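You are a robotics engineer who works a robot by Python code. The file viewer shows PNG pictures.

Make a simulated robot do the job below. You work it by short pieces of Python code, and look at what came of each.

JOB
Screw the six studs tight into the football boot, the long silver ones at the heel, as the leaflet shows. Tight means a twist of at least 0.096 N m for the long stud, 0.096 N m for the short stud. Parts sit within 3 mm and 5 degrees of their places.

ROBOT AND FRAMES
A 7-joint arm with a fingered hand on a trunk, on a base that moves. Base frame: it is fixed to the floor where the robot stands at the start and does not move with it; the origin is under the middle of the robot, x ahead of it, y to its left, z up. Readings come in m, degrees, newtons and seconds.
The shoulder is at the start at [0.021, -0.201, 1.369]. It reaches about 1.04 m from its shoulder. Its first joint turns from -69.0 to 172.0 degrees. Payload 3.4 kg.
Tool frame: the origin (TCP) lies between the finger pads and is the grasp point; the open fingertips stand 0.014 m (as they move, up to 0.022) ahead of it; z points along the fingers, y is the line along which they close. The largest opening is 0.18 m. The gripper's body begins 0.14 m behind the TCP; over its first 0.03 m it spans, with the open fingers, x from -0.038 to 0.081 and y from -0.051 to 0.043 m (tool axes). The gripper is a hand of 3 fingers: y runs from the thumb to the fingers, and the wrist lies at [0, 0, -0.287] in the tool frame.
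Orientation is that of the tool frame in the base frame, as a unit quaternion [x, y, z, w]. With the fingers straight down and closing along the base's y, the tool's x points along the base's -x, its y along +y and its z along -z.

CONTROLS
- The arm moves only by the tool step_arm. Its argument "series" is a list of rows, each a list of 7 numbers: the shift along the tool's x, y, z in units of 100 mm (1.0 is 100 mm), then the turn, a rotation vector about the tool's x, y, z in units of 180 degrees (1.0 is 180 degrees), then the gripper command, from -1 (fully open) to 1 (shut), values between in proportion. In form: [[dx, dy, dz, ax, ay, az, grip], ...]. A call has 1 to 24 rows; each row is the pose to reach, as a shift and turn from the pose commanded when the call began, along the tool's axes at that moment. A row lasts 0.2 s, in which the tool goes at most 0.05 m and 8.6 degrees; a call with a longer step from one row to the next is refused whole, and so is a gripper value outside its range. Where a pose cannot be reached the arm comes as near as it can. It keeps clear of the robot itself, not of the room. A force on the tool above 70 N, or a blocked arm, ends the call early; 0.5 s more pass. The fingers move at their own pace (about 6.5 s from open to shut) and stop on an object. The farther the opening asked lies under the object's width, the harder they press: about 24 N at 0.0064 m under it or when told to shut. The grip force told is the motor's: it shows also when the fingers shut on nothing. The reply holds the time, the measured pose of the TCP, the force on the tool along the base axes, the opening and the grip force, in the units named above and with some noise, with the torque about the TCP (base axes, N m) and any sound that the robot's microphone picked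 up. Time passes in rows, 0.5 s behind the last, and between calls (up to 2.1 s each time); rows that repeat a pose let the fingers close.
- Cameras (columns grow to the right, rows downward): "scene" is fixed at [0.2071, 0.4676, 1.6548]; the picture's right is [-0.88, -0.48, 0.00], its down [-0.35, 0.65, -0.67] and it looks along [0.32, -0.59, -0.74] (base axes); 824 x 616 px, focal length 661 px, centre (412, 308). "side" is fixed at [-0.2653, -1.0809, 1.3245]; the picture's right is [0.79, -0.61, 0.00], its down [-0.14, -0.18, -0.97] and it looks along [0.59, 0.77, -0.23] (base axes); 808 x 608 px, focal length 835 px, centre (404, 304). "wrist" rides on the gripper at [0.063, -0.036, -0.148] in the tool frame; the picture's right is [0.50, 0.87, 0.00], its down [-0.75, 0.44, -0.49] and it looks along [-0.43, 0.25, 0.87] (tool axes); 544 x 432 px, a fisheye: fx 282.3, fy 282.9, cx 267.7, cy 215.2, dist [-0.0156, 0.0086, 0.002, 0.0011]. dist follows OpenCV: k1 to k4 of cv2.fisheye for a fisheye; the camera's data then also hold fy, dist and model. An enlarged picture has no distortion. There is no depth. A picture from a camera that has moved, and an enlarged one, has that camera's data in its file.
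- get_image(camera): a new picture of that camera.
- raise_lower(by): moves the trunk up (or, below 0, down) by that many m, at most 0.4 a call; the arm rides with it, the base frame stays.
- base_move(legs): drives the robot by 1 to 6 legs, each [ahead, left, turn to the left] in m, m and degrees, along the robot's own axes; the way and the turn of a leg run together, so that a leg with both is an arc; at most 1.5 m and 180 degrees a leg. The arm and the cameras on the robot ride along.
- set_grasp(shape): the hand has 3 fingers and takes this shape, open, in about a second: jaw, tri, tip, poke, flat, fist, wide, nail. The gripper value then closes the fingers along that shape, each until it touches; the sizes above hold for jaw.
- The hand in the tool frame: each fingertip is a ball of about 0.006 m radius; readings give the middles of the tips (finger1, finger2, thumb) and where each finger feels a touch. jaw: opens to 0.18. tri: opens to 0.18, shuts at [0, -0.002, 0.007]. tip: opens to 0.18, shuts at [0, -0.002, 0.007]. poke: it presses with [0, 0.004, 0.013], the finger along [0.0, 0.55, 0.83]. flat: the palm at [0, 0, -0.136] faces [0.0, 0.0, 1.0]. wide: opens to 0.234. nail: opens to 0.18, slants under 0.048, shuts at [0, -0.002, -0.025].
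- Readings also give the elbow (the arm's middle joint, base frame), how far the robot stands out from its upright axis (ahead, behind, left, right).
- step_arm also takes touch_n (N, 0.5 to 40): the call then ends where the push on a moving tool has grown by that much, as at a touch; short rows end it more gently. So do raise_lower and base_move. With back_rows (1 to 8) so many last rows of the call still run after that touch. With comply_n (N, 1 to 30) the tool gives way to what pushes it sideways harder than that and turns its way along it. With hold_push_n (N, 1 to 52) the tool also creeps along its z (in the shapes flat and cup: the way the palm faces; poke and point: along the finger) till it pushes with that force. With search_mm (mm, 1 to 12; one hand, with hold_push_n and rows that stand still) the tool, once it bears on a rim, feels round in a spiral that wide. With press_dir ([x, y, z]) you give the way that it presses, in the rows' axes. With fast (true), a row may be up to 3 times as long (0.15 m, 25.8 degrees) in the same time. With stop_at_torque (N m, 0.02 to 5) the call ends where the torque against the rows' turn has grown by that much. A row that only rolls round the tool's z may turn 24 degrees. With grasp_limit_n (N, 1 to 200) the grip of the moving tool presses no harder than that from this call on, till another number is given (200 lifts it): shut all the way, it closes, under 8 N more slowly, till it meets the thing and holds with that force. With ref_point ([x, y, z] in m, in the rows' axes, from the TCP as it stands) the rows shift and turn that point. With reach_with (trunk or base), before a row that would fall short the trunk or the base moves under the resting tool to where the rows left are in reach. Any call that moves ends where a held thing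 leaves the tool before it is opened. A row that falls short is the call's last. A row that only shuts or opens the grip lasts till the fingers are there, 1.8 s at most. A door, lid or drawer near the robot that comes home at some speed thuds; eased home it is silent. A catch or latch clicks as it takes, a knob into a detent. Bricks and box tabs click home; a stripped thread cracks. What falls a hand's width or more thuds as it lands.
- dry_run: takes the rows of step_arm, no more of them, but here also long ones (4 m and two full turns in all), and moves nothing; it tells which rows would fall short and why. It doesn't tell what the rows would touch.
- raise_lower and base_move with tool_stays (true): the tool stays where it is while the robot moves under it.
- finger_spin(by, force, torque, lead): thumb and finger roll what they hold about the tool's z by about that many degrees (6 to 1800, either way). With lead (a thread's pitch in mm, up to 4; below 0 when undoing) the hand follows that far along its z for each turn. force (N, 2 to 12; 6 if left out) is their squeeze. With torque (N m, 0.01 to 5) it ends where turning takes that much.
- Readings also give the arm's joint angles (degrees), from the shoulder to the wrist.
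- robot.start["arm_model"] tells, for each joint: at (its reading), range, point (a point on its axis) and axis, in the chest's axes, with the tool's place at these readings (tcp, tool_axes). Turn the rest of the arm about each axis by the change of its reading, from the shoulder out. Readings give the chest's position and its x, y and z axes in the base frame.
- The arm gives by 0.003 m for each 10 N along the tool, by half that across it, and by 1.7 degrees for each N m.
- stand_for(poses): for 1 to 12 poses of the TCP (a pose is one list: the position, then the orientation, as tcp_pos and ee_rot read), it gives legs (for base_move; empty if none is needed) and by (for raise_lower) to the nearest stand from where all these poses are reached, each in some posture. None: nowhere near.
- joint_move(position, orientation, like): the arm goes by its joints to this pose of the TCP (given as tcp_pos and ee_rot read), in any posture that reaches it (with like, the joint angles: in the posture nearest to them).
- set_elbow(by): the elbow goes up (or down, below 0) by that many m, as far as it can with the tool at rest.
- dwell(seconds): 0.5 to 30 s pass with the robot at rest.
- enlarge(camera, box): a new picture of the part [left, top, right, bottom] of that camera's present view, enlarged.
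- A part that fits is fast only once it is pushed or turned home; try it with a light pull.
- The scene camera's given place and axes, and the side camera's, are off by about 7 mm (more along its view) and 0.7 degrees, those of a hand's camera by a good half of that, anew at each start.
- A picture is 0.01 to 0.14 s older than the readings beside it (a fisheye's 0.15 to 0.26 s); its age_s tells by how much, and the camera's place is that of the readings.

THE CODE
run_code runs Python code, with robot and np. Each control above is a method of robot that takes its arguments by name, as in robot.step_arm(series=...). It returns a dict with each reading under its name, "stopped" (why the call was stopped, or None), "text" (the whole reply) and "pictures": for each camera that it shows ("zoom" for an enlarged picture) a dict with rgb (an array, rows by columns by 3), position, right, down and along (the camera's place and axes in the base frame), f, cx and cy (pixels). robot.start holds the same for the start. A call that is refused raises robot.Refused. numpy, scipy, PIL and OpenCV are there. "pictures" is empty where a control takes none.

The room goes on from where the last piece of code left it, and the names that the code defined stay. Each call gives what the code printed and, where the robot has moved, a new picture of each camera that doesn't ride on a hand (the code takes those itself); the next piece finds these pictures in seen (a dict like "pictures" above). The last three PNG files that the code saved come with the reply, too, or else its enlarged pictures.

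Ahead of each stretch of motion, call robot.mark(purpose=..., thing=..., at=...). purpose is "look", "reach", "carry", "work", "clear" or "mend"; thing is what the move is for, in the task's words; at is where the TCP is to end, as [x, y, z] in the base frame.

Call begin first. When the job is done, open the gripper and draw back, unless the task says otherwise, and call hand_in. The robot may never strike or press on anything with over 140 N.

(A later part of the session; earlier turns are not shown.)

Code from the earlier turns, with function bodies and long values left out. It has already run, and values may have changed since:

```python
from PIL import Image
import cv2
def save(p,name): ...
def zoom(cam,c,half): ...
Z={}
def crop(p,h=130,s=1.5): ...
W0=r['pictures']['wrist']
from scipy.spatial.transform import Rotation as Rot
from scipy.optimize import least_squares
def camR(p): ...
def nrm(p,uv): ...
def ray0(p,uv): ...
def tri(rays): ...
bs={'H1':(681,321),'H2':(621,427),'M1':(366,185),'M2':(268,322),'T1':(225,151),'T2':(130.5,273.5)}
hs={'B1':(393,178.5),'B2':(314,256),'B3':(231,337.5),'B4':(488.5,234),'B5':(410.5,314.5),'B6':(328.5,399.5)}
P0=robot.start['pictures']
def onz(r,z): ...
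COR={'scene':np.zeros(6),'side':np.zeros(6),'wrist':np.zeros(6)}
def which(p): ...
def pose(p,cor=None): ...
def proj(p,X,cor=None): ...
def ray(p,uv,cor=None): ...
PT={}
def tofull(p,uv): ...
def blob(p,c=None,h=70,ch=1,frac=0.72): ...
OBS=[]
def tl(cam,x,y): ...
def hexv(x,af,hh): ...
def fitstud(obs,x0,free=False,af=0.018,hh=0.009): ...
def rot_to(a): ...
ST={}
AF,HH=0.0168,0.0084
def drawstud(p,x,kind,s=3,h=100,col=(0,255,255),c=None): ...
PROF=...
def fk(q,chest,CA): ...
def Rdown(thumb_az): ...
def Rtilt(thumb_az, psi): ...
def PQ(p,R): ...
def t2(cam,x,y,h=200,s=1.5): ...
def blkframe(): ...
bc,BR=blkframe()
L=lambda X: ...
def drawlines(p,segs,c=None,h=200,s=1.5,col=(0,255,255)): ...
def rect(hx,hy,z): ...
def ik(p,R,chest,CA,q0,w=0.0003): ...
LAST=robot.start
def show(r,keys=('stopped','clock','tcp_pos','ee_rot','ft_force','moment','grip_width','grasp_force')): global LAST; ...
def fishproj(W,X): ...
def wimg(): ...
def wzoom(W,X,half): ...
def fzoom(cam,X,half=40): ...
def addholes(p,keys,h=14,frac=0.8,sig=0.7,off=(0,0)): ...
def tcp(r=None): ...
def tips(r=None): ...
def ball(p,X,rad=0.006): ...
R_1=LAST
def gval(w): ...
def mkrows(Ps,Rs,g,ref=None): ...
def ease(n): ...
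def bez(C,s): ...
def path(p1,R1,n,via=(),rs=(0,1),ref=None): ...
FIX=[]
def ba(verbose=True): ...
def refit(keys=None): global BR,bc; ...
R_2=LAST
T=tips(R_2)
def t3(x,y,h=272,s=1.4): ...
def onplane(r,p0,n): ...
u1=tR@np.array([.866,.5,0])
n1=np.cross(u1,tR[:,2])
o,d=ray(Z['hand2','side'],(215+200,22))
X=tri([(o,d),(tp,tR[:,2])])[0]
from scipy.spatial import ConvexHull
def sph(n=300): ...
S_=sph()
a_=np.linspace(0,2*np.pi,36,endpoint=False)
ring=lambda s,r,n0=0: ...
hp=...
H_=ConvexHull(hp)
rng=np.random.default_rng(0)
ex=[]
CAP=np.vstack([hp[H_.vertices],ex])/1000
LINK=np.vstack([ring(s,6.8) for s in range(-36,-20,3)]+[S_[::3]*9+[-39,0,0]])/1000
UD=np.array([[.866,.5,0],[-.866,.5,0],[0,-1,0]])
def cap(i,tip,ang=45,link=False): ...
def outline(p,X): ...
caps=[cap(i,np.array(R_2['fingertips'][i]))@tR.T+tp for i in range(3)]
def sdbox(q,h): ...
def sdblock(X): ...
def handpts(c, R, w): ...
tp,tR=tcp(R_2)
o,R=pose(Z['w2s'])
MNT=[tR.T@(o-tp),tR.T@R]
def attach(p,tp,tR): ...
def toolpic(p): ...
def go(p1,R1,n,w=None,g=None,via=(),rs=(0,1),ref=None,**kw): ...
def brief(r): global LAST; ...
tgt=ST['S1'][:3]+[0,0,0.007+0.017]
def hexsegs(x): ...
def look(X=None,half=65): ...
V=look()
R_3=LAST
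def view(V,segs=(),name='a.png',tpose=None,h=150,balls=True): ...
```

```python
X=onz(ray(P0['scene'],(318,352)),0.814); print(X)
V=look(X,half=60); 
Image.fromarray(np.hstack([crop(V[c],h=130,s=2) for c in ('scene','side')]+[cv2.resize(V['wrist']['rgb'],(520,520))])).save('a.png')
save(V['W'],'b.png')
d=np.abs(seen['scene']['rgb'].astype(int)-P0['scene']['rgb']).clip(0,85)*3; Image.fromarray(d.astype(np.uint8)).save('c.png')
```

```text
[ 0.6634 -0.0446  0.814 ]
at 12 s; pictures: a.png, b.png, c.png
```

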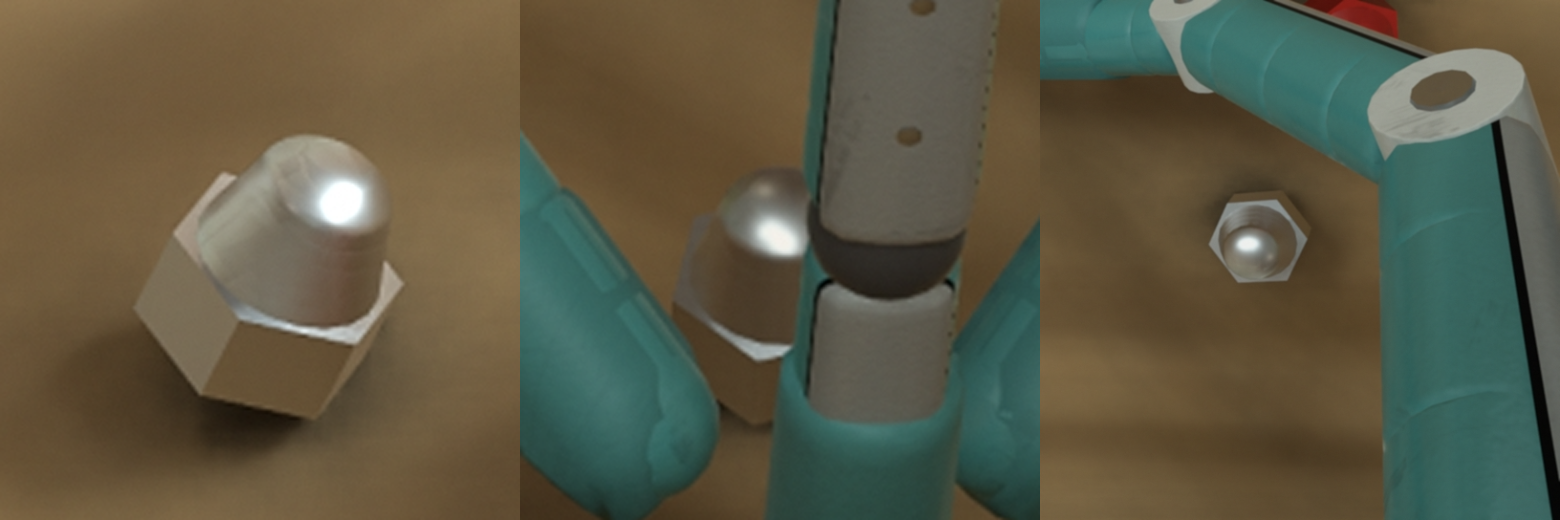

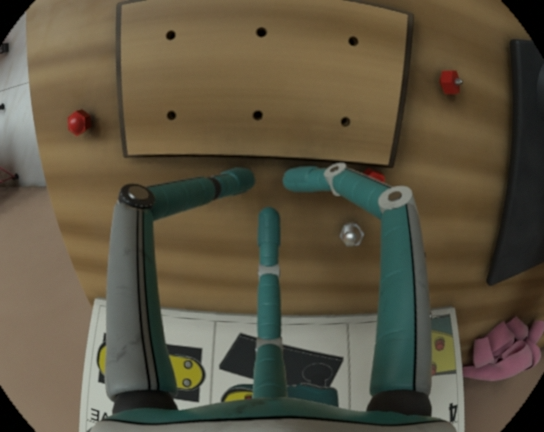

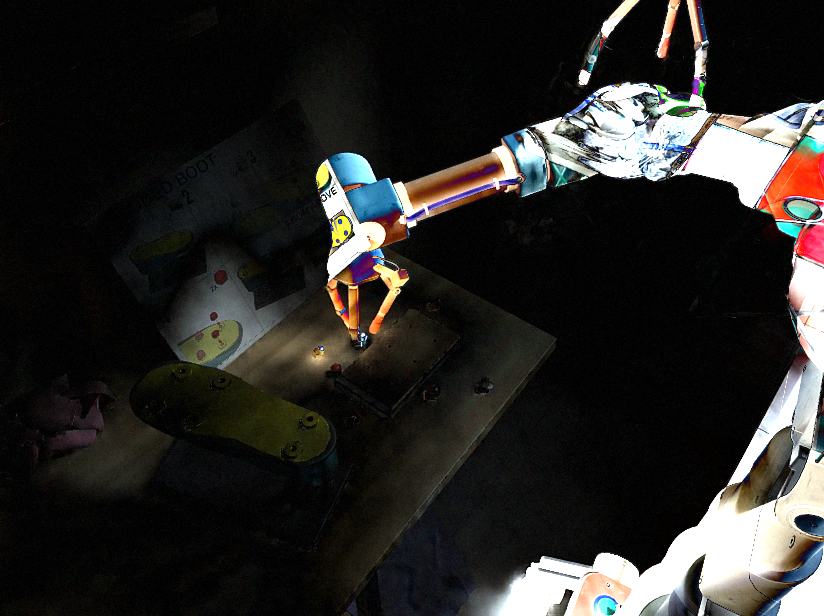

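```python
addholes(Z['w3b'],hs,h=26,frac=0.6,sig=0.5,off=(6,5))
def pnp(p,obs,ffree=False):
    o0,R0=pose(p)
    def f(x):
        q=(np.array([X for X,_ in obs])-o0-x[:3])@(R0@Rot.from_rotvec(x[3:6]).as_matrix())
        return (q[:,:2]/q[:,2:]*p['f']*(1+(x[6] if ffree else 0))+[p['cx'],p['cy']]-np.array([u for _,u in obs])).ravel()
    s=least_squares(f,np.zeros(7 if ffree else 6),x_scale=1e-3); return o0+s.x[:3],R0@Rot.from_rotvec(s.x[3:6]).as_matrix(),s
def tool_from_cam(o,R):
    tR=R@MNT[1].T; return o-tR@MNT[0],tR
for key,r_ in (('w2b',R_2),('w3b',R_3)):
    o,R,s=pnp(Z[key],[(PT[k],uv) for p,uv,k,_ in OBS if p is Z[key]]); tp3,tR3=tool_from_cam(o,R)
    print(key,s.x,s.fun.round(2)); print('  tool',tp3,'read',tcp(r_)[0],np.degrees(Rot.from_matrix(tR3@tcp(r_)[1].T).as_rotvec()))
pw=attach(V['wrist'],tp3,tR3)
obs=[(V['scene'],1,t2('scene',*u,130,2)) for u in ((223,172),(173,232),(239,315),(353,343),(404,283))]+[(V['scene'],0,t2('scene',*u,130,2)) for u in ((134,308),(201,392),(316,419))]
obs+=[(V['side'],1,t2('side',*u,130,2)) for u in ((154,300),(237,361),(176,217))]+[(V['side'],0,t2('side',237,427,130,2))]
def multifit(obs,c,ax):
    ax=np.array(ax,float);ax/=np.linalg.norm(ax)
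    s=min([fitstud(obs,np.r_[c-d*ax,(rot_to(ax)*Rot.from_euler('z',a,degrees=True)).as_rotvec()],False,AF,HH) for a in (0,15,30,45) for d in (0.004,0.007)],key=lambda s:s.cost)
    print('rms',np.sqrt(2*s.cost/len(s.fun)).round(2)); return s.x
def desc(x):
    R=Rot.from_rotvec(x[3:6]).as_matrix(); a=R[:,2]
    print('base',x[:3],'axis',a,'tilt',np.degrees(np.arccos(a[2])).round(1),'az',np.degrees(np.arctan2(a[1],a[0])).round(1),'vertex z',((hexv(x,AF,HH)[0][:,2]-x[2])*1000).round(1),'vaz',(np.degrees(np.arctan2(R[1,0],R[0,0]))%60).round(1))
x=multifit(obs,X,(-.4,-.4,.8)); desc(x); ST['S1']=x
V2=look(X,half=60)
Image.fromarray(np.hstack([drawstud(p,x,'S',s=2.6) for p in (V2['scene'],V2['side'],pw)])).save('a.png')
```

```text
B1 [132.2116 319.1435] [7.6093 4.4946] [16.7018 19.8666]
B2 [287.5804 326.5484] [6.8579 4.5436] [17.3047 18.079 ]
B3 [440.6565 333.8938] [5.9211 4.5641] [15.3768 19.1395]
B4 [108.7594 134.794 ] [9.2564 6.125 ] [20.5972 27.6125]
B5 [292.4641 145.1514] [8.3302 6.1802] [20.6344 26.0801]
B6 [473.1857 155.1593] [7.1147 6.4104] [19.2573 26.294 ]
w2b [-0.0006 -0.0008  0.0006 -0.0024  0.0019 -0.    ] [-0.03 -0.06  0.07 -0.02  0.03 -0.03 -0.03  0.   -0.05  0.07  0.02  0.02]
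  tool [ 0.6155 -0.1046  0.8727] read [ 0.6157 -0.1042  0.8719] [ 0.1004 -0.1341  0.0558]
w3b [-0.002  -0.0025  0.     -0.0012  0.0017 -0.0002] [-0.02 -0.08  0.03 -0.07  0.1  -0.04 -0.06  0.   -0.06  0.12  0.02  0.04]
  tool [ 0.6149 -0.1054  0.8322] read [ 0.6152 -0.1064  0.8313] [ 0.03   -0.1318  0.0367]
rms 0.69
base [ 0.6644 -0.0431  0.8058] axis [-0.2926 -0.3847  0.8754] tilt 28.9 az -127.3 vertex z [ 1.2  4.5  3.3 -1.2 -4.5 -3.3] vaz 36.0
at 12 s; pictures: a.png
```

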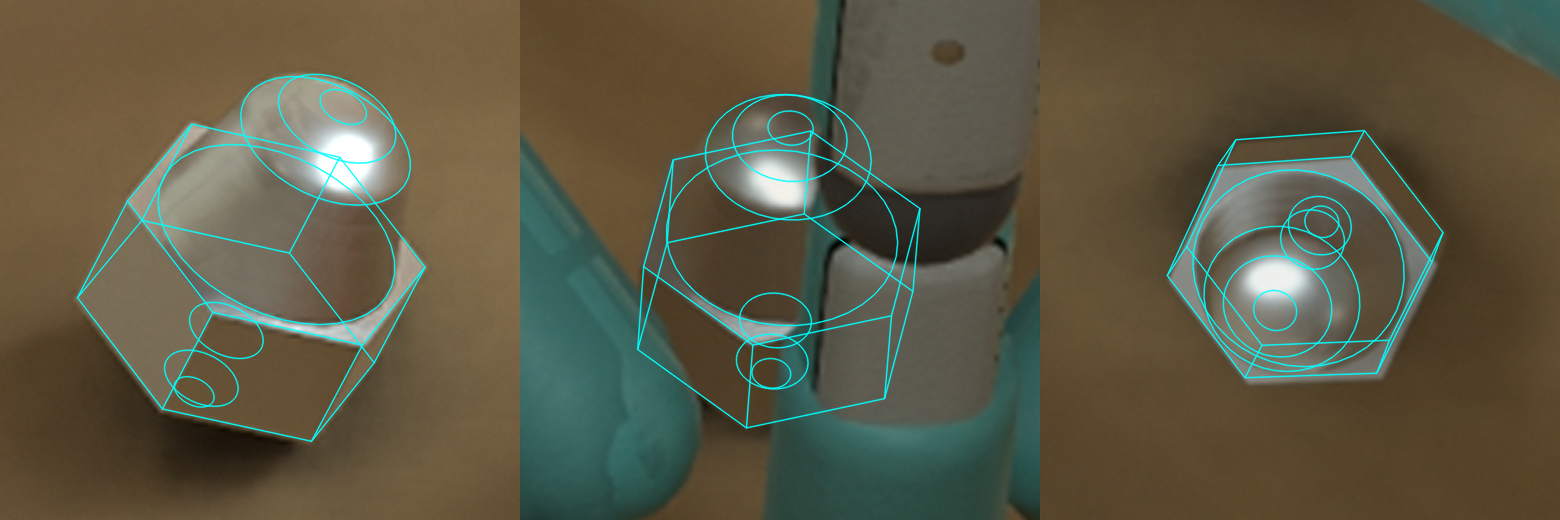

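```python
ZT=0.8010
def studpts(kind):
    a=np.linspace(0,2*np.pi,24,endpoint=False)
    dome=np.vstack([np.c_[r*np.cos(a),r*np.sin(a),z+0*a] for r,z in PROF[kind][3:]])
    thr=np.vstack([np.c_[r*np.cos(a),r*np.sin(a),z+0*a] for r,z in PROF[kind][:3]])
    return [hexv(np.zeros(6),AF,HH).reshape(-1,3),dome,thr]
SEQ={k:[np.unique(ConvexHull(P).equations.round(7),axis=0) for P in studpts(k)] for k in 'SR'}
def sdstud(X,x,kind):
    q=(X-x[:3])@Rot.from_rotvec(x[3:6]).as_matrix()
    return np.min([(q@E[:,:3].T+E[:,3]).max(1) for E in SEQ[kind]],0)*1000
def fingerpts(i,w):
    u=UD[i]; z=np.array([0,0,1.]); r=w/2+0.0063
    dip=u*(r+0.0277)-z*0.0203; pip=u*(0.0612+(r-0.0183)*0.55)-z*0.069; b=u*0.034-z*0.139
    return np.vstack([cap(i,u*r+z*0.007,link=True)]+[S_[::5]*0.0085+dip+(pip-dip)*t for t in np.linspace(0,1,8)]+[S_[::2]*0.0115+pip]+[S_[::5]*0.009+pip+(b-pip)*t for t in np.linspace(0,1,8)])
BODY=np.vstack([np.c_[r*np.cos(a_),r*np.sin(a_),z+0*a_] for r,z in ((0.05,-0.14),(0.05,-0.16),(0.035,-0.2),(0.04,-0.24),(0.055,-0.27),(0.06,-0.32))]+[S_[::3]*0.024+[0.068,-0.04,-0.165]])
def clear(p,R,w,skip=()):
    F=[fingerpts(i,w)@R.T+p for i in range(3)]; X=np.vstack(F+[BODY@R.T+p]); o={}
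    o['table']=[round(float((f[:,2].min()-ZT)*1000),1) for f in F]; o['block']=round(float(sdblock(X).min()),1)
    for k in ST:
        if k not in skip:
            Y=X[np.linalg.norm(X-ST[k][:3],axis=1)<0.04]
            if len(Y): o[k]=round(float(sdstud(Y,ST[k],k[0]).min()),1)
    return o
def axis(x): return Rot.from_rotvec(x[3:6]).as_matrix()[:,2]
def Ralong(x,az): return rot_to(axis(x)).as_matrix()@Rdown(az)
def flatoff(x,R):
    d=Rot.from_rotvec(x[3:6]).as_matrix().T@(-R[:,1]); return (np.degrees(np.arctan2(d[1],d[0])))%60-30
x=ST['S1']
for az in (-75,-67,-60,-52):
    R=Ralong(x,az)
    for h in (0.007,0.010): print(az,round(flatoff(x,R)),h,clear(x[:3]+axis(x)*(h+0.007),R,0.022))
R=Ralong(x,-65); tgt=x[:3]+axis(x)*0.022
Ps,Rs=path(tgt,R,16,via=[tp3+[0,0,0.035],tgt+axis(x)*0.04],rs=(0,0.85),ref=(tp3,tR3))
for p_,R_ in zip(Ps,Rs): print(p_,clear(p_,R_,0.022))
print(robot.dry_run(series=mkrows(Ps,Rs,gval(0.022),(tp3,tR3)))['text'])
```

```text
-75 -23 0.007 {'table': [-1.6, 12.3, -3.5], 'block': 5.9, 'S1': 1.4, 'R2': -0.6}
-75 -23 0.01 {'table': [1.0, 15.0, -0.9], 'block': 7.2, 'S1': 1.4, 'R2': 0.6}
-67 -15 0.007 {'table': [-2.6, 12.7, -2.6], 'block': 4.5, 'S1': 2.0, 'R2': 0.3}
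-67 -15 0.01 {'table': [-0.0, 15.3, 0.0], 'block': 5.4, 'S1': 2.0, 'R2': 1.1}
-60 -8 0.007 {'table': [-3.4, 12.4, -1.7], 'block': 4.4, 'S1': 2.5, 'R2': 2.5}
-60 -8 0.01 {'table': [-0.8, 15.0, 0.9], 'block': 4.9, 'S1': 2.5, 'R2': 3.1}
-52 0 0.007 {'table': [-4.2, 11.9, -0.6], 'block': 4.5, 'S1': 2.6, 'R2': 4.2}
-52 0 0.01 {'table': [-1.6, 14.5, 2.0], 'block': 5.5, 'S1': 2.6, 'R2': 4.7}
[ 0.6149 -0.1054  0.8331] {'table': [16.7, 16.7, 16.6], 'block': 6.6}
[ 0.615  -0.1053  0.8358] {'table': [19.3, 19.6, 19.0], 'block': 8.2}
[ 0.6155 -0.1047  0.8401] {'table': [23.4, 24.4, 22.8], 'block': 11.0}
[ 0.6169 -0.1029  0.8454] {'table': [28.6, 30.5, 27.5], 'block': 15.2}
[ 0.6199 -0.0993  0.8507] {'table': [33.5, 36.6, 32.1], 'block': 20.2}
[ 0.6245 -0.0936  0.8542] {'table': [36.6, 41.2, 35.0], 'block': 24.5}
[ 0.63   -0.0868  0.8552] {'table': [37.0, 43.4, 35.3], 'block': 26.4}
[ 0.6357 -0.0797  0.8538] {'table': [35.1, 43.4, 33.5], 'block': 26.4}
[ 0.6412 -0.073   0.8506] {'table': [31.3, 41.6, 30.1], 'block': 26.1, 'S1': 20.2}
[ 0.646  -0.067   0.8463] {'table': [26.4, 38.7, 25.6], 'block': 24.8, 'S1': 16.1, 'R2': 15.6}
[ 0.65   -0.0619  0.8413] {'table': [20.9, 35.0, 20.7], 'block': 21.9, 'S1': 12.5, 'R2': 11.4}
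[ 0.6531 -0.0579  0.8363] {'table': [15.3, 30.8, 15.9], 'block': 15.8, 'S1': 9.5, 'R2': 7.7}
[ 0.6554 -0.055   0.8318] {'table': [10.8, 26.3, 11.3], 'block': 12.4, 'S1': 6.6, 'R2': 5.7}
[ 0.6569 -0.0531  0.8282] {'table': [7.2, 22.7, 7.8], 'block': 9.7, 'S1': 5.0, 'R2': 4.3}
[ 0.6577 -0.052   0.8259] {'table': [4.9, 20.4, 5.5], 'block': 8.1, 'S1': 3.7, 'R2': 3.6}
[ 0.658  -0.0516  0.8251] {'table': [4.1, 19.6, 4.7], 'block': 7.5, 'S1': 3.2, 'R2': 3.1}
every row is in reach
fingertips at the last pose, as now bent (base frame): [[0.645, -0.047, 0.813], [0.67, -0.037, 0.826], [0.669, -0.064, 0.814]]
at 12 s; pictures: scene, side
```

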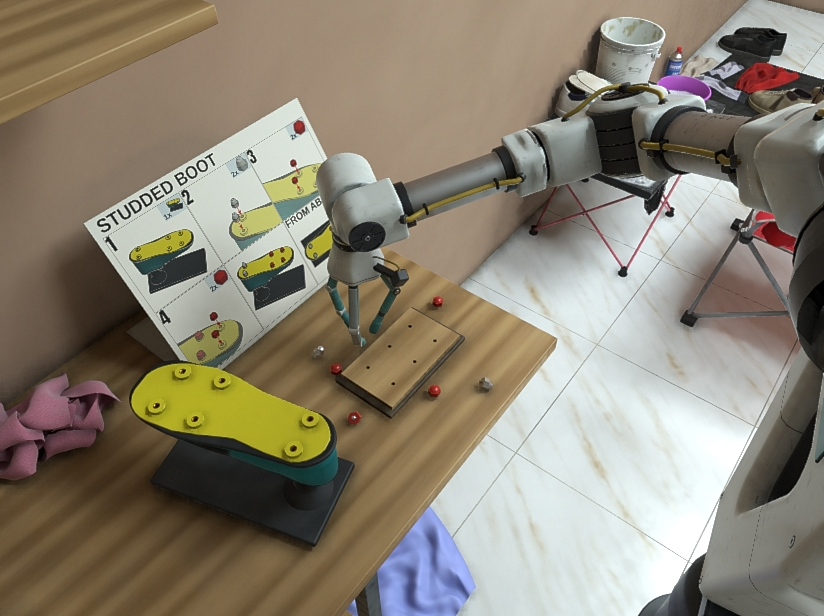

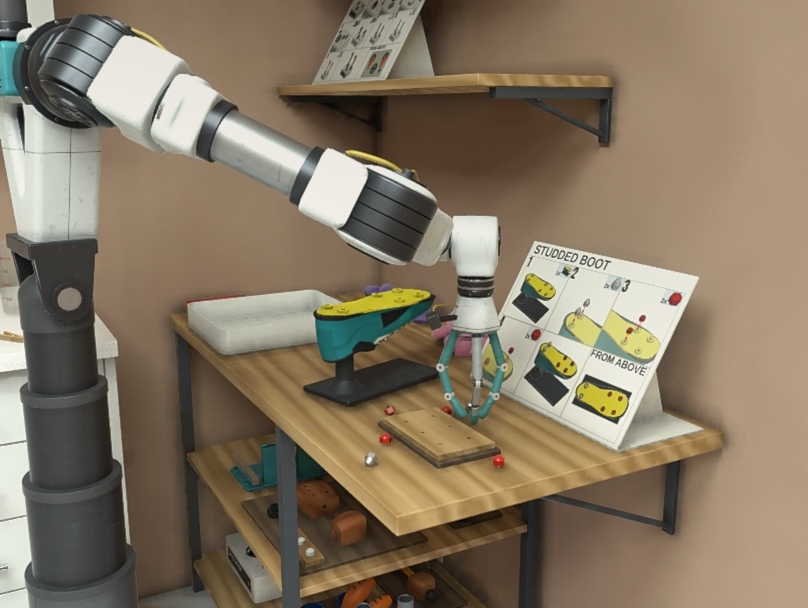

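```python
x=ST['S1']; R=Ralong(x,-58); tgt=x[:3]+axis(x)*0.026
robot.mark(purpose='reach',thing='first long silver stud',at=list(map(float,x[:3]+axis(x)*0.016)))
go(tgt,R,16,w=0.022,via=[tp3+[0,0,0.035],tgt+axis(x)*0.04],rs=(0,0.85),ref=(tp3,tR3)); print(tgt)
def blob2(p,k,guess):
    X=PT[k]; u=proj(guess,X); o,Rg=pose(guess); rad=(0.0032 if k[0]=='B' else 0.0046)
    ring_=proj(guess,X+rad*np.c_[np.cos(a_),np.sin(a_),0*a_]); e=np.sort(cv2.fitEllipse(ring_.astype(np.float32))[1]); h=int(e[1]*1.15)+3
    H,W=p['rgb'].shape[:2]
    if ((X-o)@Rg)[2]<0.02 or not(h<u[0]<W-h and h<u[1]<H-h): return None
    try: uv,ax=blob(p,u,h=h,frac=0.6 if k[0]=='B' else 0.72)
    except Exception: return None
    return uv if np.all(np.abs(np.sort(ax)/e-1)<0.13) else None
def locate(keys=None,W=None,verbose=True):
    """true tool pose from holes seen by the hand camera, with the reading as a prior"""
    tp,tR=tcp(); W=W or wimg(); Wg=attach(W,tp,tR); obs=[]
    for k in keys or hs:
        c=fishproj(Wg,PT[k])
        if not(12<c[0]<532 and 12<c[1]<420) or np.linalg.norm(c-[268,215])>285: continue
        p=wzoom(Wg,PT[k],45); uv=blob2(p,k,attach(p,tp,tR))
        if uv is not None: obs.append((p,k,uv))
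    def f(x):
        R=Rot.from_rotvec(x[3:]).as_matrix()@tR
        return np.concatenate([(proj(attach(p,tp+x[:3],R),PT[k])-uv)/0.7 for p,k,uv in obs]+[x[:3]/0.001,x[3:]/0.002])
    s=least_squares(f,np.zeros(6),x_scale=1e-3,loss='soft_l1',f_scale=2)
    P=(tp+s.x[:3],Rot.from_rotvec(s.x[3:]).as_matrix()@tR)
    if verbose: print('located by',[o[1] for o in obs],'res',s.fun[:-6].round(1),'true',P[0],'true-read mm',(s.x[:3]*1000).round(1),np.degrees(s.x[3:]).round(2))
    return P
V=look(); TP=locate(W=V['W']); print('err mm',(TP[0]-tgt)*1000,np.degrees(Rot.from_matrix(TP[1]@R.T).as_rotvec()))
view(V,hexsegs(x),tpose=TP); save(V['W'],'b.png')
```

```text
clock: 15.7
tcp_pos: [0.6566, -0.0535, 0.8278]
ee_rot: [-0.267, 0.931, 0.148, 0.201]
ft_force: [1.0, 0.4, -0.3]
moment: [-0.01, 0.03, -0.01]
grip_width: 0.0218
grasp_force: 0.1
fingertips: [[0.0153, 0.0076, 0.0068], [-0.0149, 0.0083, 0.0075], [-0.0002, -0.0177, 0.0068]]
joint angles: [50.8, 53.1, -78.2, 95.1, 70.5, -44.0, -81.7]
elbow: [0.2645, -0.3183, 1.2087]
joints allow a turn about the tool's z of: [330.0, -90.0]
--
[ 0.6568 -0.0531  0.8286]
located by ['B2', 'B3', 'B5', 'B6'] res [-0.2  0.6 -0.  -0.2 -0.  -0.6  0.4 -0.1] true [ 0.6573 -0.0531  0.8289] true-read mm [0.7 0.4 1.1] [-0.02  0.01  0.14]
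err mm [0.4605 0.09   0.3151] [-0.1351 -0.1348  0.0979]
at 16 s; pictures: scene, side, a.png, b.png
```

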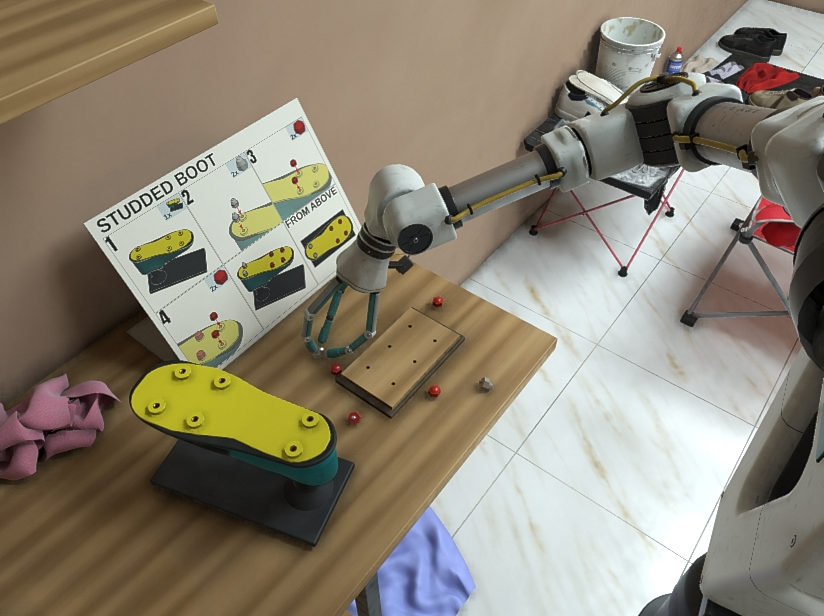

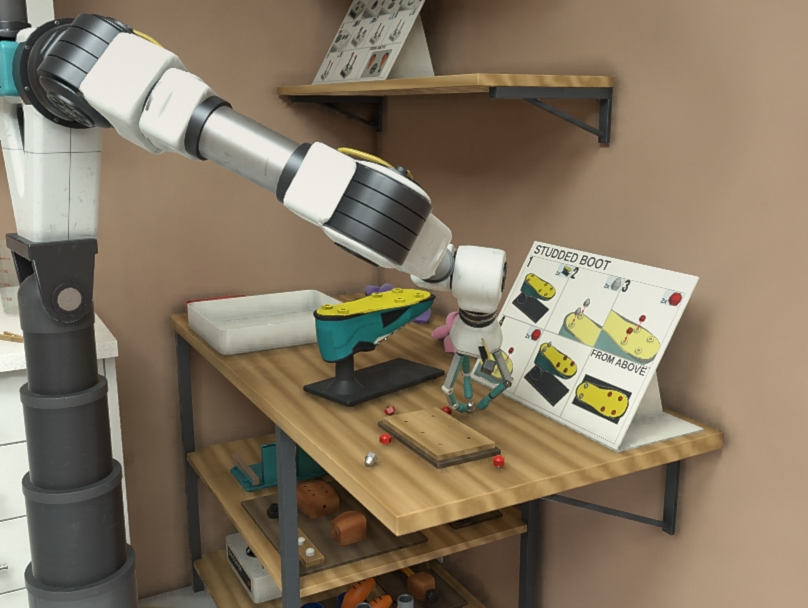

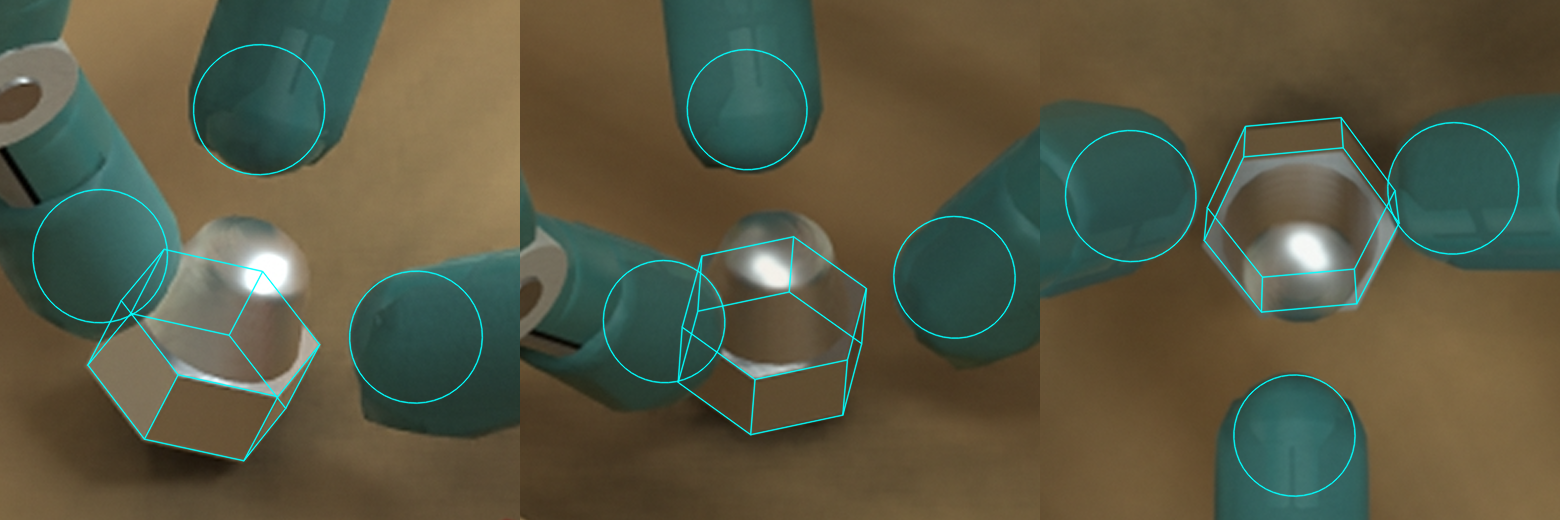

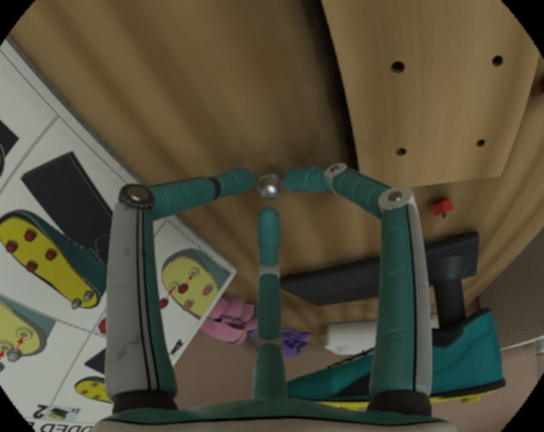

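```python
GC=np.array([0.0001,-0.0005,0.007])
def tcp_for(c,R): return c-R@GC
tgt=tcp_for(x[:3]+axis(x)*0.0075,R)
go(tgt,R,10,w=0.022,ref=TP,touch_n=2.0)
V=look(); TP=locate(W=V['W']); print('err mm',(TP[0]-tgt)*1000,np.degrees(Rot.from_matrix(TP[1]@R.T).as_rotvec()))
def instud(x,TP,r=None):
    T=np.array((r or LAST)['fingertips'])@TP[1].T+TP[0]; q=(T-x[:3])@Rot.from_rotvec(x[3:6]).as_matrix()*1000
    print('tips in stud frame: r',np.hypot(q[:,0],q[:,1]).round(1),'ang',(np.degrees(np.arctan2(q[:,1],q[:,0]))%60-30).round(0),'h',q[:,2].round(1),'centre',q.mean(0).round(1),'over table',((T[:,2]-ZT)*1000).round(1))
instud(x,TP); print(clear(*TP,0.022))
view(V,hexsegs(x),tpose=TP)
```

```text
clock: 18.2
tcp_pos: [0.6606, -0.0479, 0.8181]
ee_rot: [-0.266, 0.931, 0.148, 0.201]
ft_force: [-0.4, 0.4, 0.9]
moment: [-0.02, 0.0, -0.02]
grip_width: 0.0221
grasp_force: 0.1
fingertips: [[0.0147, 0.0081, 0.0076], [-0.0149, 0.0083, 0.0075], [-0.0002, -0.0177, 0.0068]]
touch: [[0.015, 0.0047, 0.0136], -, -]
joint angles: [50.3, 51.8, -78.4, 93.5, 70.0, -43.4, -81.8]
elbow: [0.267, -0.3125, 1.2031]
joints allow a turn about the tool's z of: [330.0, -90.0]
--
located by ['B2', 'B3', 'B6'] res [-0.3  0.3 -0.1 -0.2  0.7 -0.2] true [ 0.66   -0.0482  0.8191] true-read mm [-0.6 -0.3  1. ] [-0.01  0.04  0.15]
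err mm [0.0004 0.0304 0.4409] [-0.1019 -0.0931 -0.0012]
tips in stud frame: r [16.8 17.6 17.1] ang [-7. -5. -4.] h [7.3 7.4 8.1] centre [0.1 0.5 7.6] over table [ 6.2 19.7  9.3]
{'table': [-2.7, 13.2, -0.4], 'block': 4.5, 'S1': 2.0, 'R2': 2.9}
at 18 s; pictures: scene, side, a.png
```

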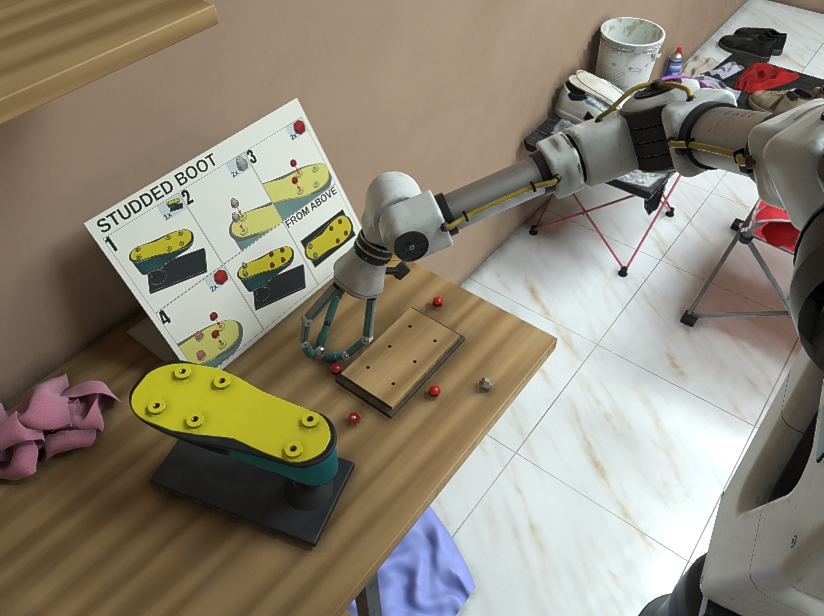

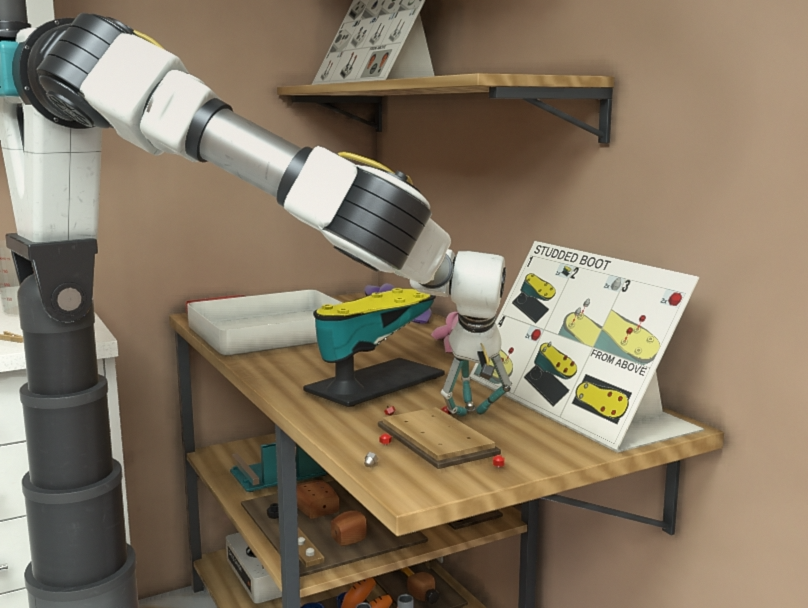

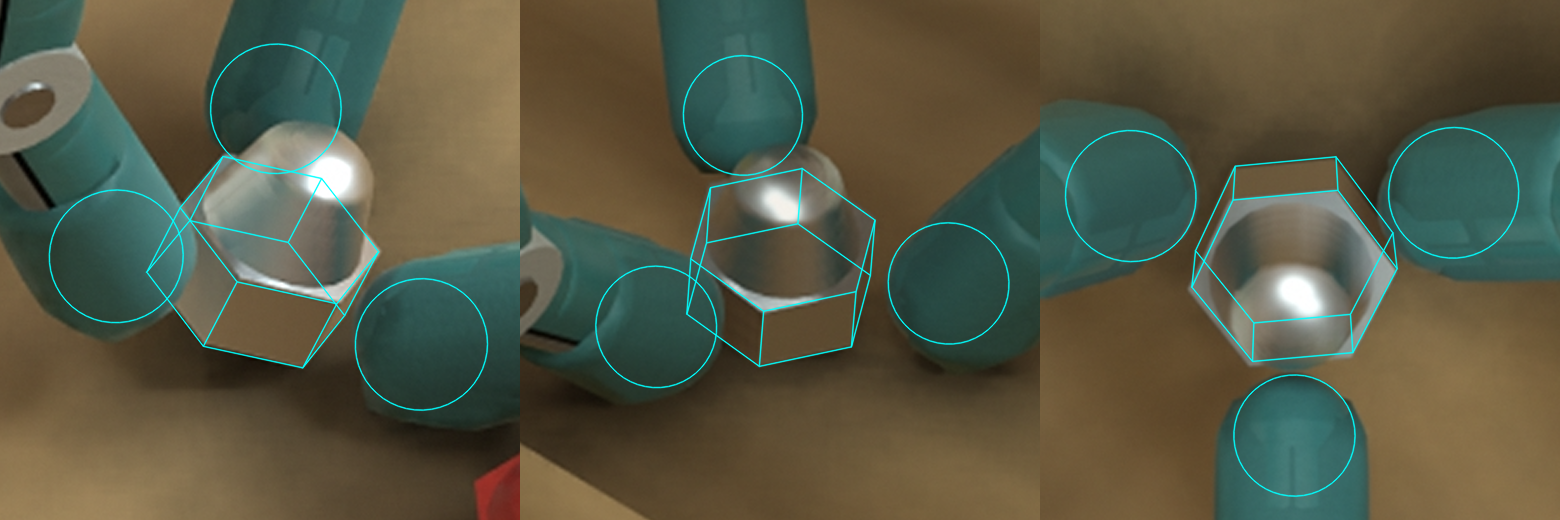

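```python
def grip(g,n=1,**kw):
    r=robot.step_arm(series=[[0,0,0,0,0,0,g]]*n,**kw); brief(r); return r
grip(1,grasp_limit_n=7)
V=look(); TP=locate(W=V['W']); instud(x,TP)
view(V,hexsegs(x),tpose=TP)
```

```text
clock: 19.2
tcp_pos: [0.6606, -0.0476, 0.8176]
ee_rot: [-0.266, 0.931, 0.149, 0.2]
ft_force: [0.4, 0.5, 0.8]
mean force: [-0.47, -0.32, 1.48]
moment: [0.04, -0.01, -0.01]
grip_width: 0.0176
grasp_force: 4.8
fingertips: [[0.0108, 0.0066, 0.0069], [-0.0123, 0.0065, 0.0073], [-0.0007, -0.0139, 0.0071]]
touch: [[0.0086, 0.0041, 0.0062], [-0.0087, 0.0046, 0.0072], [0.0005, -0.0103, 0.0065]]
joint angles: [50.3, 51.7, -78.4, 93.3, 70.2, -43.4, -82.0]
elbow: [0.2677, -0.3121, 1.1996]
joints allow a turn about the tool's z of: [330.0, -90.0]
--
located by ['B2', 'B3', 'B6'] res [-0.2  0.2 -0.   0.1  0.4 -0.6] true [ 0.6598 -0.048   0.8182] true-read mm [-0.8 -0.4  0.6] [-0.02 -0.    0.14]
tips in stud frame: r [13.2 14.2 13.2] ang [-10.  -5.  -3.] h [7.1 6.7 6.9] centre [-0.   0.8  6.9] over table [ 7.4 17.4  8.9]
at 19 s; pictures: scene, side, a.png
```

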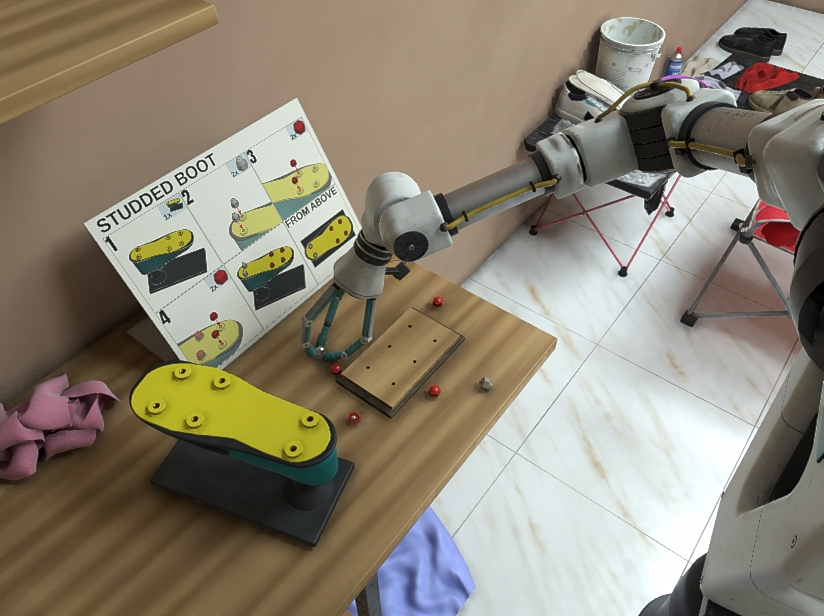

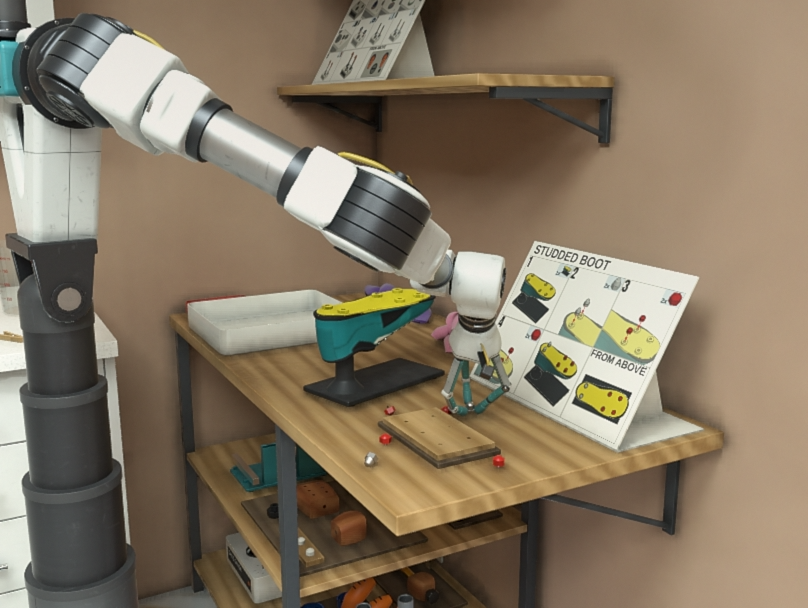

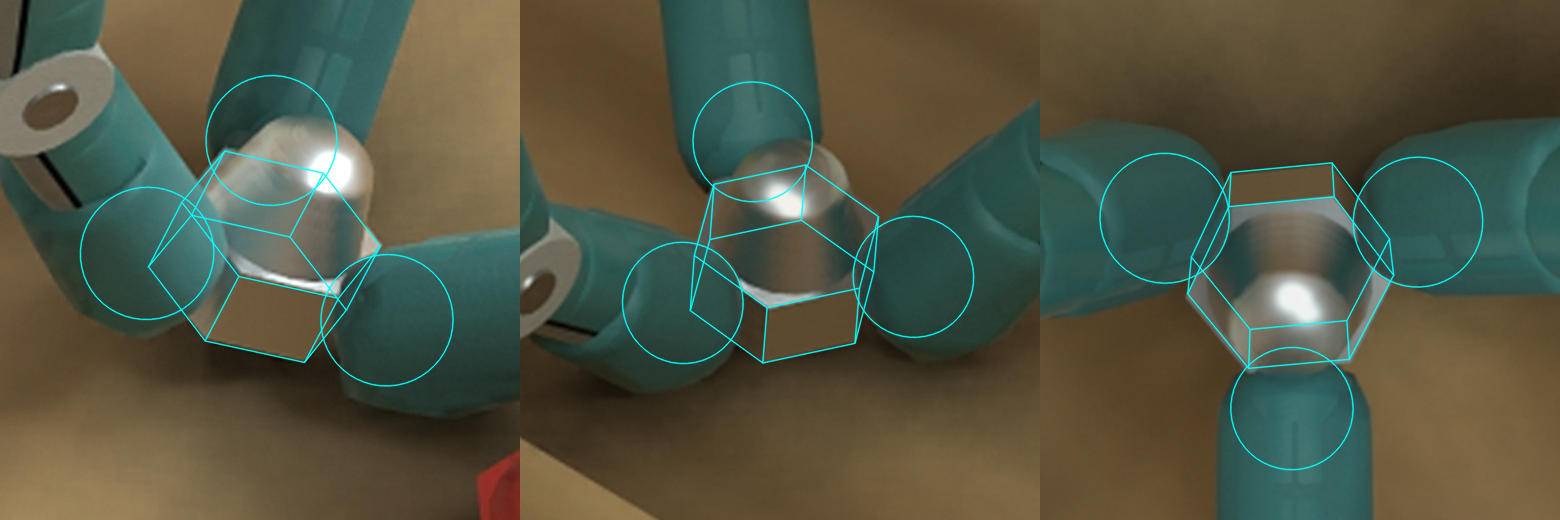

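```python
def rel(x,TP): return np.r_[TP[1].T@(x[:3]-TP[0]),Rot.from_matrix(TP[1].T@Rot.from_rotvec(x[3:6]).as_matrix()).as_rotvec()]
def absx(x,TP): return np.r_[TP[1]@x[:3]+TP[0],Rot.from_matrix(TP[1]@Rot.from_rotvec(x[3:6]).as_matrix()).as_rotvec()]
xin=rel(x,TP); print(xin,axis(xin))
ZB=np.mean([PT[k][2] for k in bs]); 
bx=(PT['M1']+PT['M2']-PT['H1']-PT['H2']);bx[2]=0;bx/=np.linalg.norm(bx); BO=np.array([bx,np.cross([0,0,1],bx),[0,0,1]]).T; bo=(PT['H1']+PT['H2'])/2
def sdboot(X): return sdbox((X-bo)@BO*1000-[100,0,-90],np.array([132,52,84.5]))
def sdshelf(X):
    R=Rot.from_euler('z',-7,degrees=True).as_matrix(); return sdbox((X-[0.692,-0.022,1.355])@R*1000-[150,400,10],np.array([150,400,10]))
def check(Ps,Rs,w,skip=()):
    m={}
    for p,R in zip(Ps,Rs):
        X=np.vstack([fingerpts(i,w) for i in range(3)]+[BODY])@R.T+p
        o=clear(p,R,w,skip); o['table']=min(o['table']); o['boot']=round(float(sdboot(X).min()),1); o['shelf']=round(float(sdshelf(X).min()),1)
        for k,v in o.items(): m.setdefault(k,[]).append(v)
    for k,v in m.items(): print(' ',k,'min',min(v),[round(a) for a in v] if min(v)<25 else '')
R=Rdown(-55); tgt=tcp_for(PT['H2']+[0,0,0.0054+0.007+0.006],R)
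via=[TP[0]+[-0.01,-0.02,0.10],np.array([0.53,0.0,1.07]),tgt+[0,0,0.05]]
Ps,Rs=path(tgt,R,18,via,(0.05,0.85),TP); check(Ps,Rs,0.016,['S1'])
d=robot.dry_run(series=mkrows(Ps,Rs,1,TP))['text']; print(d)
```

```text
[-0.0001 -0.0008  0.014  -1.4321  2.7959 -0.0005] [ 0.0004 -0.0002 -1.    ]
  table min 0.4 [0, 10, 25, 45, 68, 94, 121, 147, 170, 190, 203, 212, 214, 211, 204, 194, 185, 182]
  block min 8.0 [8, 13, 25, 40, 56, 78, 103, 130, 155, 178, 199, 218, 233, 244, 249, 249, 245, 243]
  R2 min 4.6 [5, 6, 13]
  boot min 15.5 [145, 146, 146, 144, 137, 128, 112, 95, 81, 63, 50, 46, 47, 44, 37, 27, 19, 16]
  shelf min 104.8 
every row is in reach
fingertips at the last pose, as now bent (base frame): [[0.508, 0.187, 0.992], [0.526, 0.2, 0.992], [0.529, 0.176, 0.991]]
at 19 s; pictures: scene, side
```

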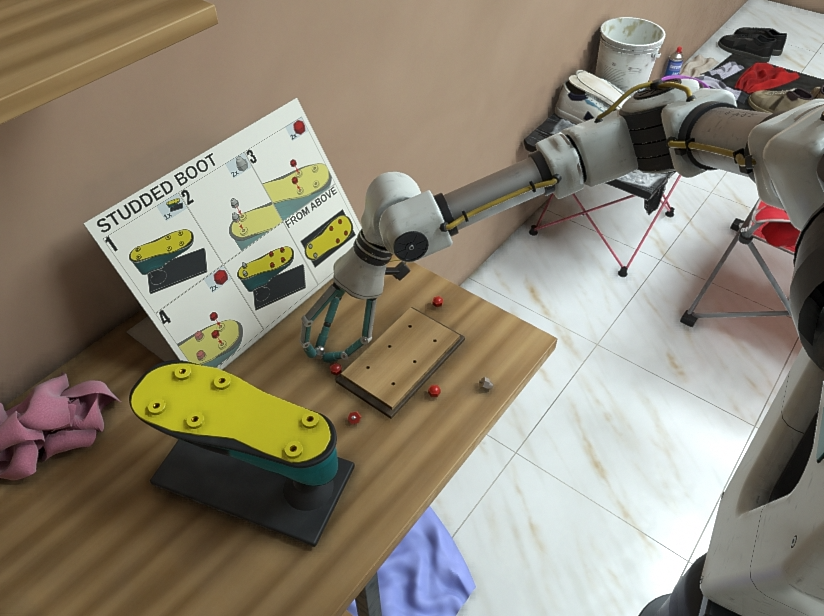

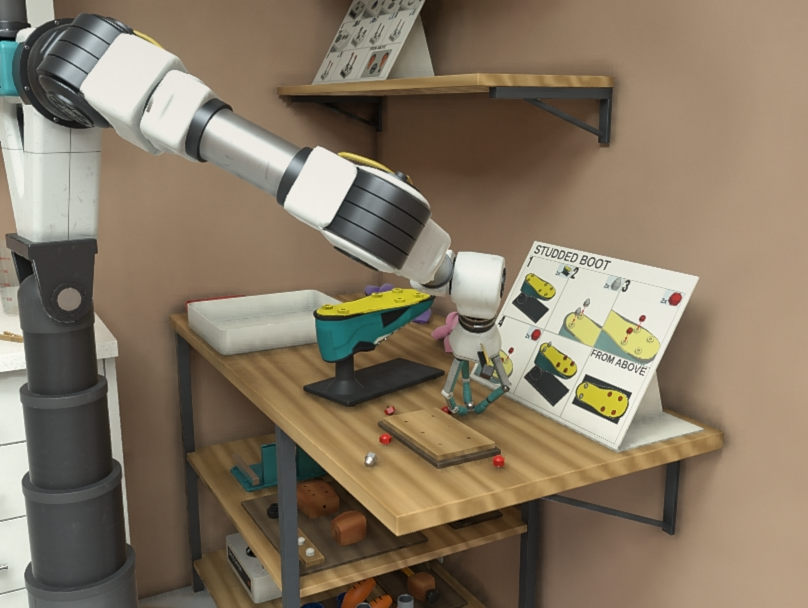

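```python
def fl(v): return [round(float(a),4) for a in v]
robot.mark(purpose='carry',thing='first long silver stud to the heel',at=fl(PT['H2']+[0,0,0.018]))
via=[TP[0]+[0.0,-0.02,0.10],np.array([0.53,0.0,1.07]),tgt+[0,0,0.05]]
go(tgt,R,18,g=1,via=via,rs=(0.05,0.85),ref=TP)
V=look(); TP=locate(bs,W=V['W']); print('err mm',(TP[0]-tgt)*1000,np.degrees(Rot.from_matrix(TP[1]@R.T).as_rotvec()))
def circ(X,r): 
    t=np.linspace(0,2*np.pi,40); return X+r*np.c_[np.cos(t),np.sin(t),0*t]
def studsegs(x,kind):
    R=Rot.from_rotvec(x[3:6]).as_matrix()
    return hexsegs(x)+[circ(np.array([0,0,z]),r)@R.T+x[:3] for r,z in [PROF[kind][i] for i in (0,1,4,6)]]
view(V,studsegs(absx(xin,TP),'S')+[circ(PT['H2'],0.0045)],tpose=TP,balls=False); save(V['W'],'b.png')
```

```text
clock: 23.2
tcp_pos: [0.5207, 0.1869, 1.0004]
ee_rot: [-0.301, 0.954, 0.002, 0.001]
ft_force: [0.5, -0.5, -0.5]
moment: [0.04, 0.01, 0.0]
grip_width: 0.0178
grasp_force: 5.1
fingertips: [[0.0108, 0.0066, 0.0069], [-0.0123, 0.0065, 0.0073], [-0.0001, -0.0152, 0.0069]]
touch: [[0.007, 0.0042, 0.0078], [-0.009, 0.0041, 0.0066], [-0.0005, -0.0098, 0.0068]]
joint angles: [72.3, 24.6, -83.4, 114.6, 74.7, -95.7, -36.7]
elbow: [0.408, -0.1587, 1.2638]
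joints allow a turn about the tool's z of: [210.0, -130.0]
--
located by ['H1', 'M1', 'T1'] res [-0.  -0.2 -0.1  0.1  0.3  0.1] true [0.5197 0.1872 0.9998] true-read mm [-1.   0.3 -0.6] [0.   0.02 0.1 ]
err mm [ 0.615  -1.0555  1.1491] [ 0.2573 -0.0163  0.1218]
at 23 s; pictures: scene, side, a.png, b.png
```

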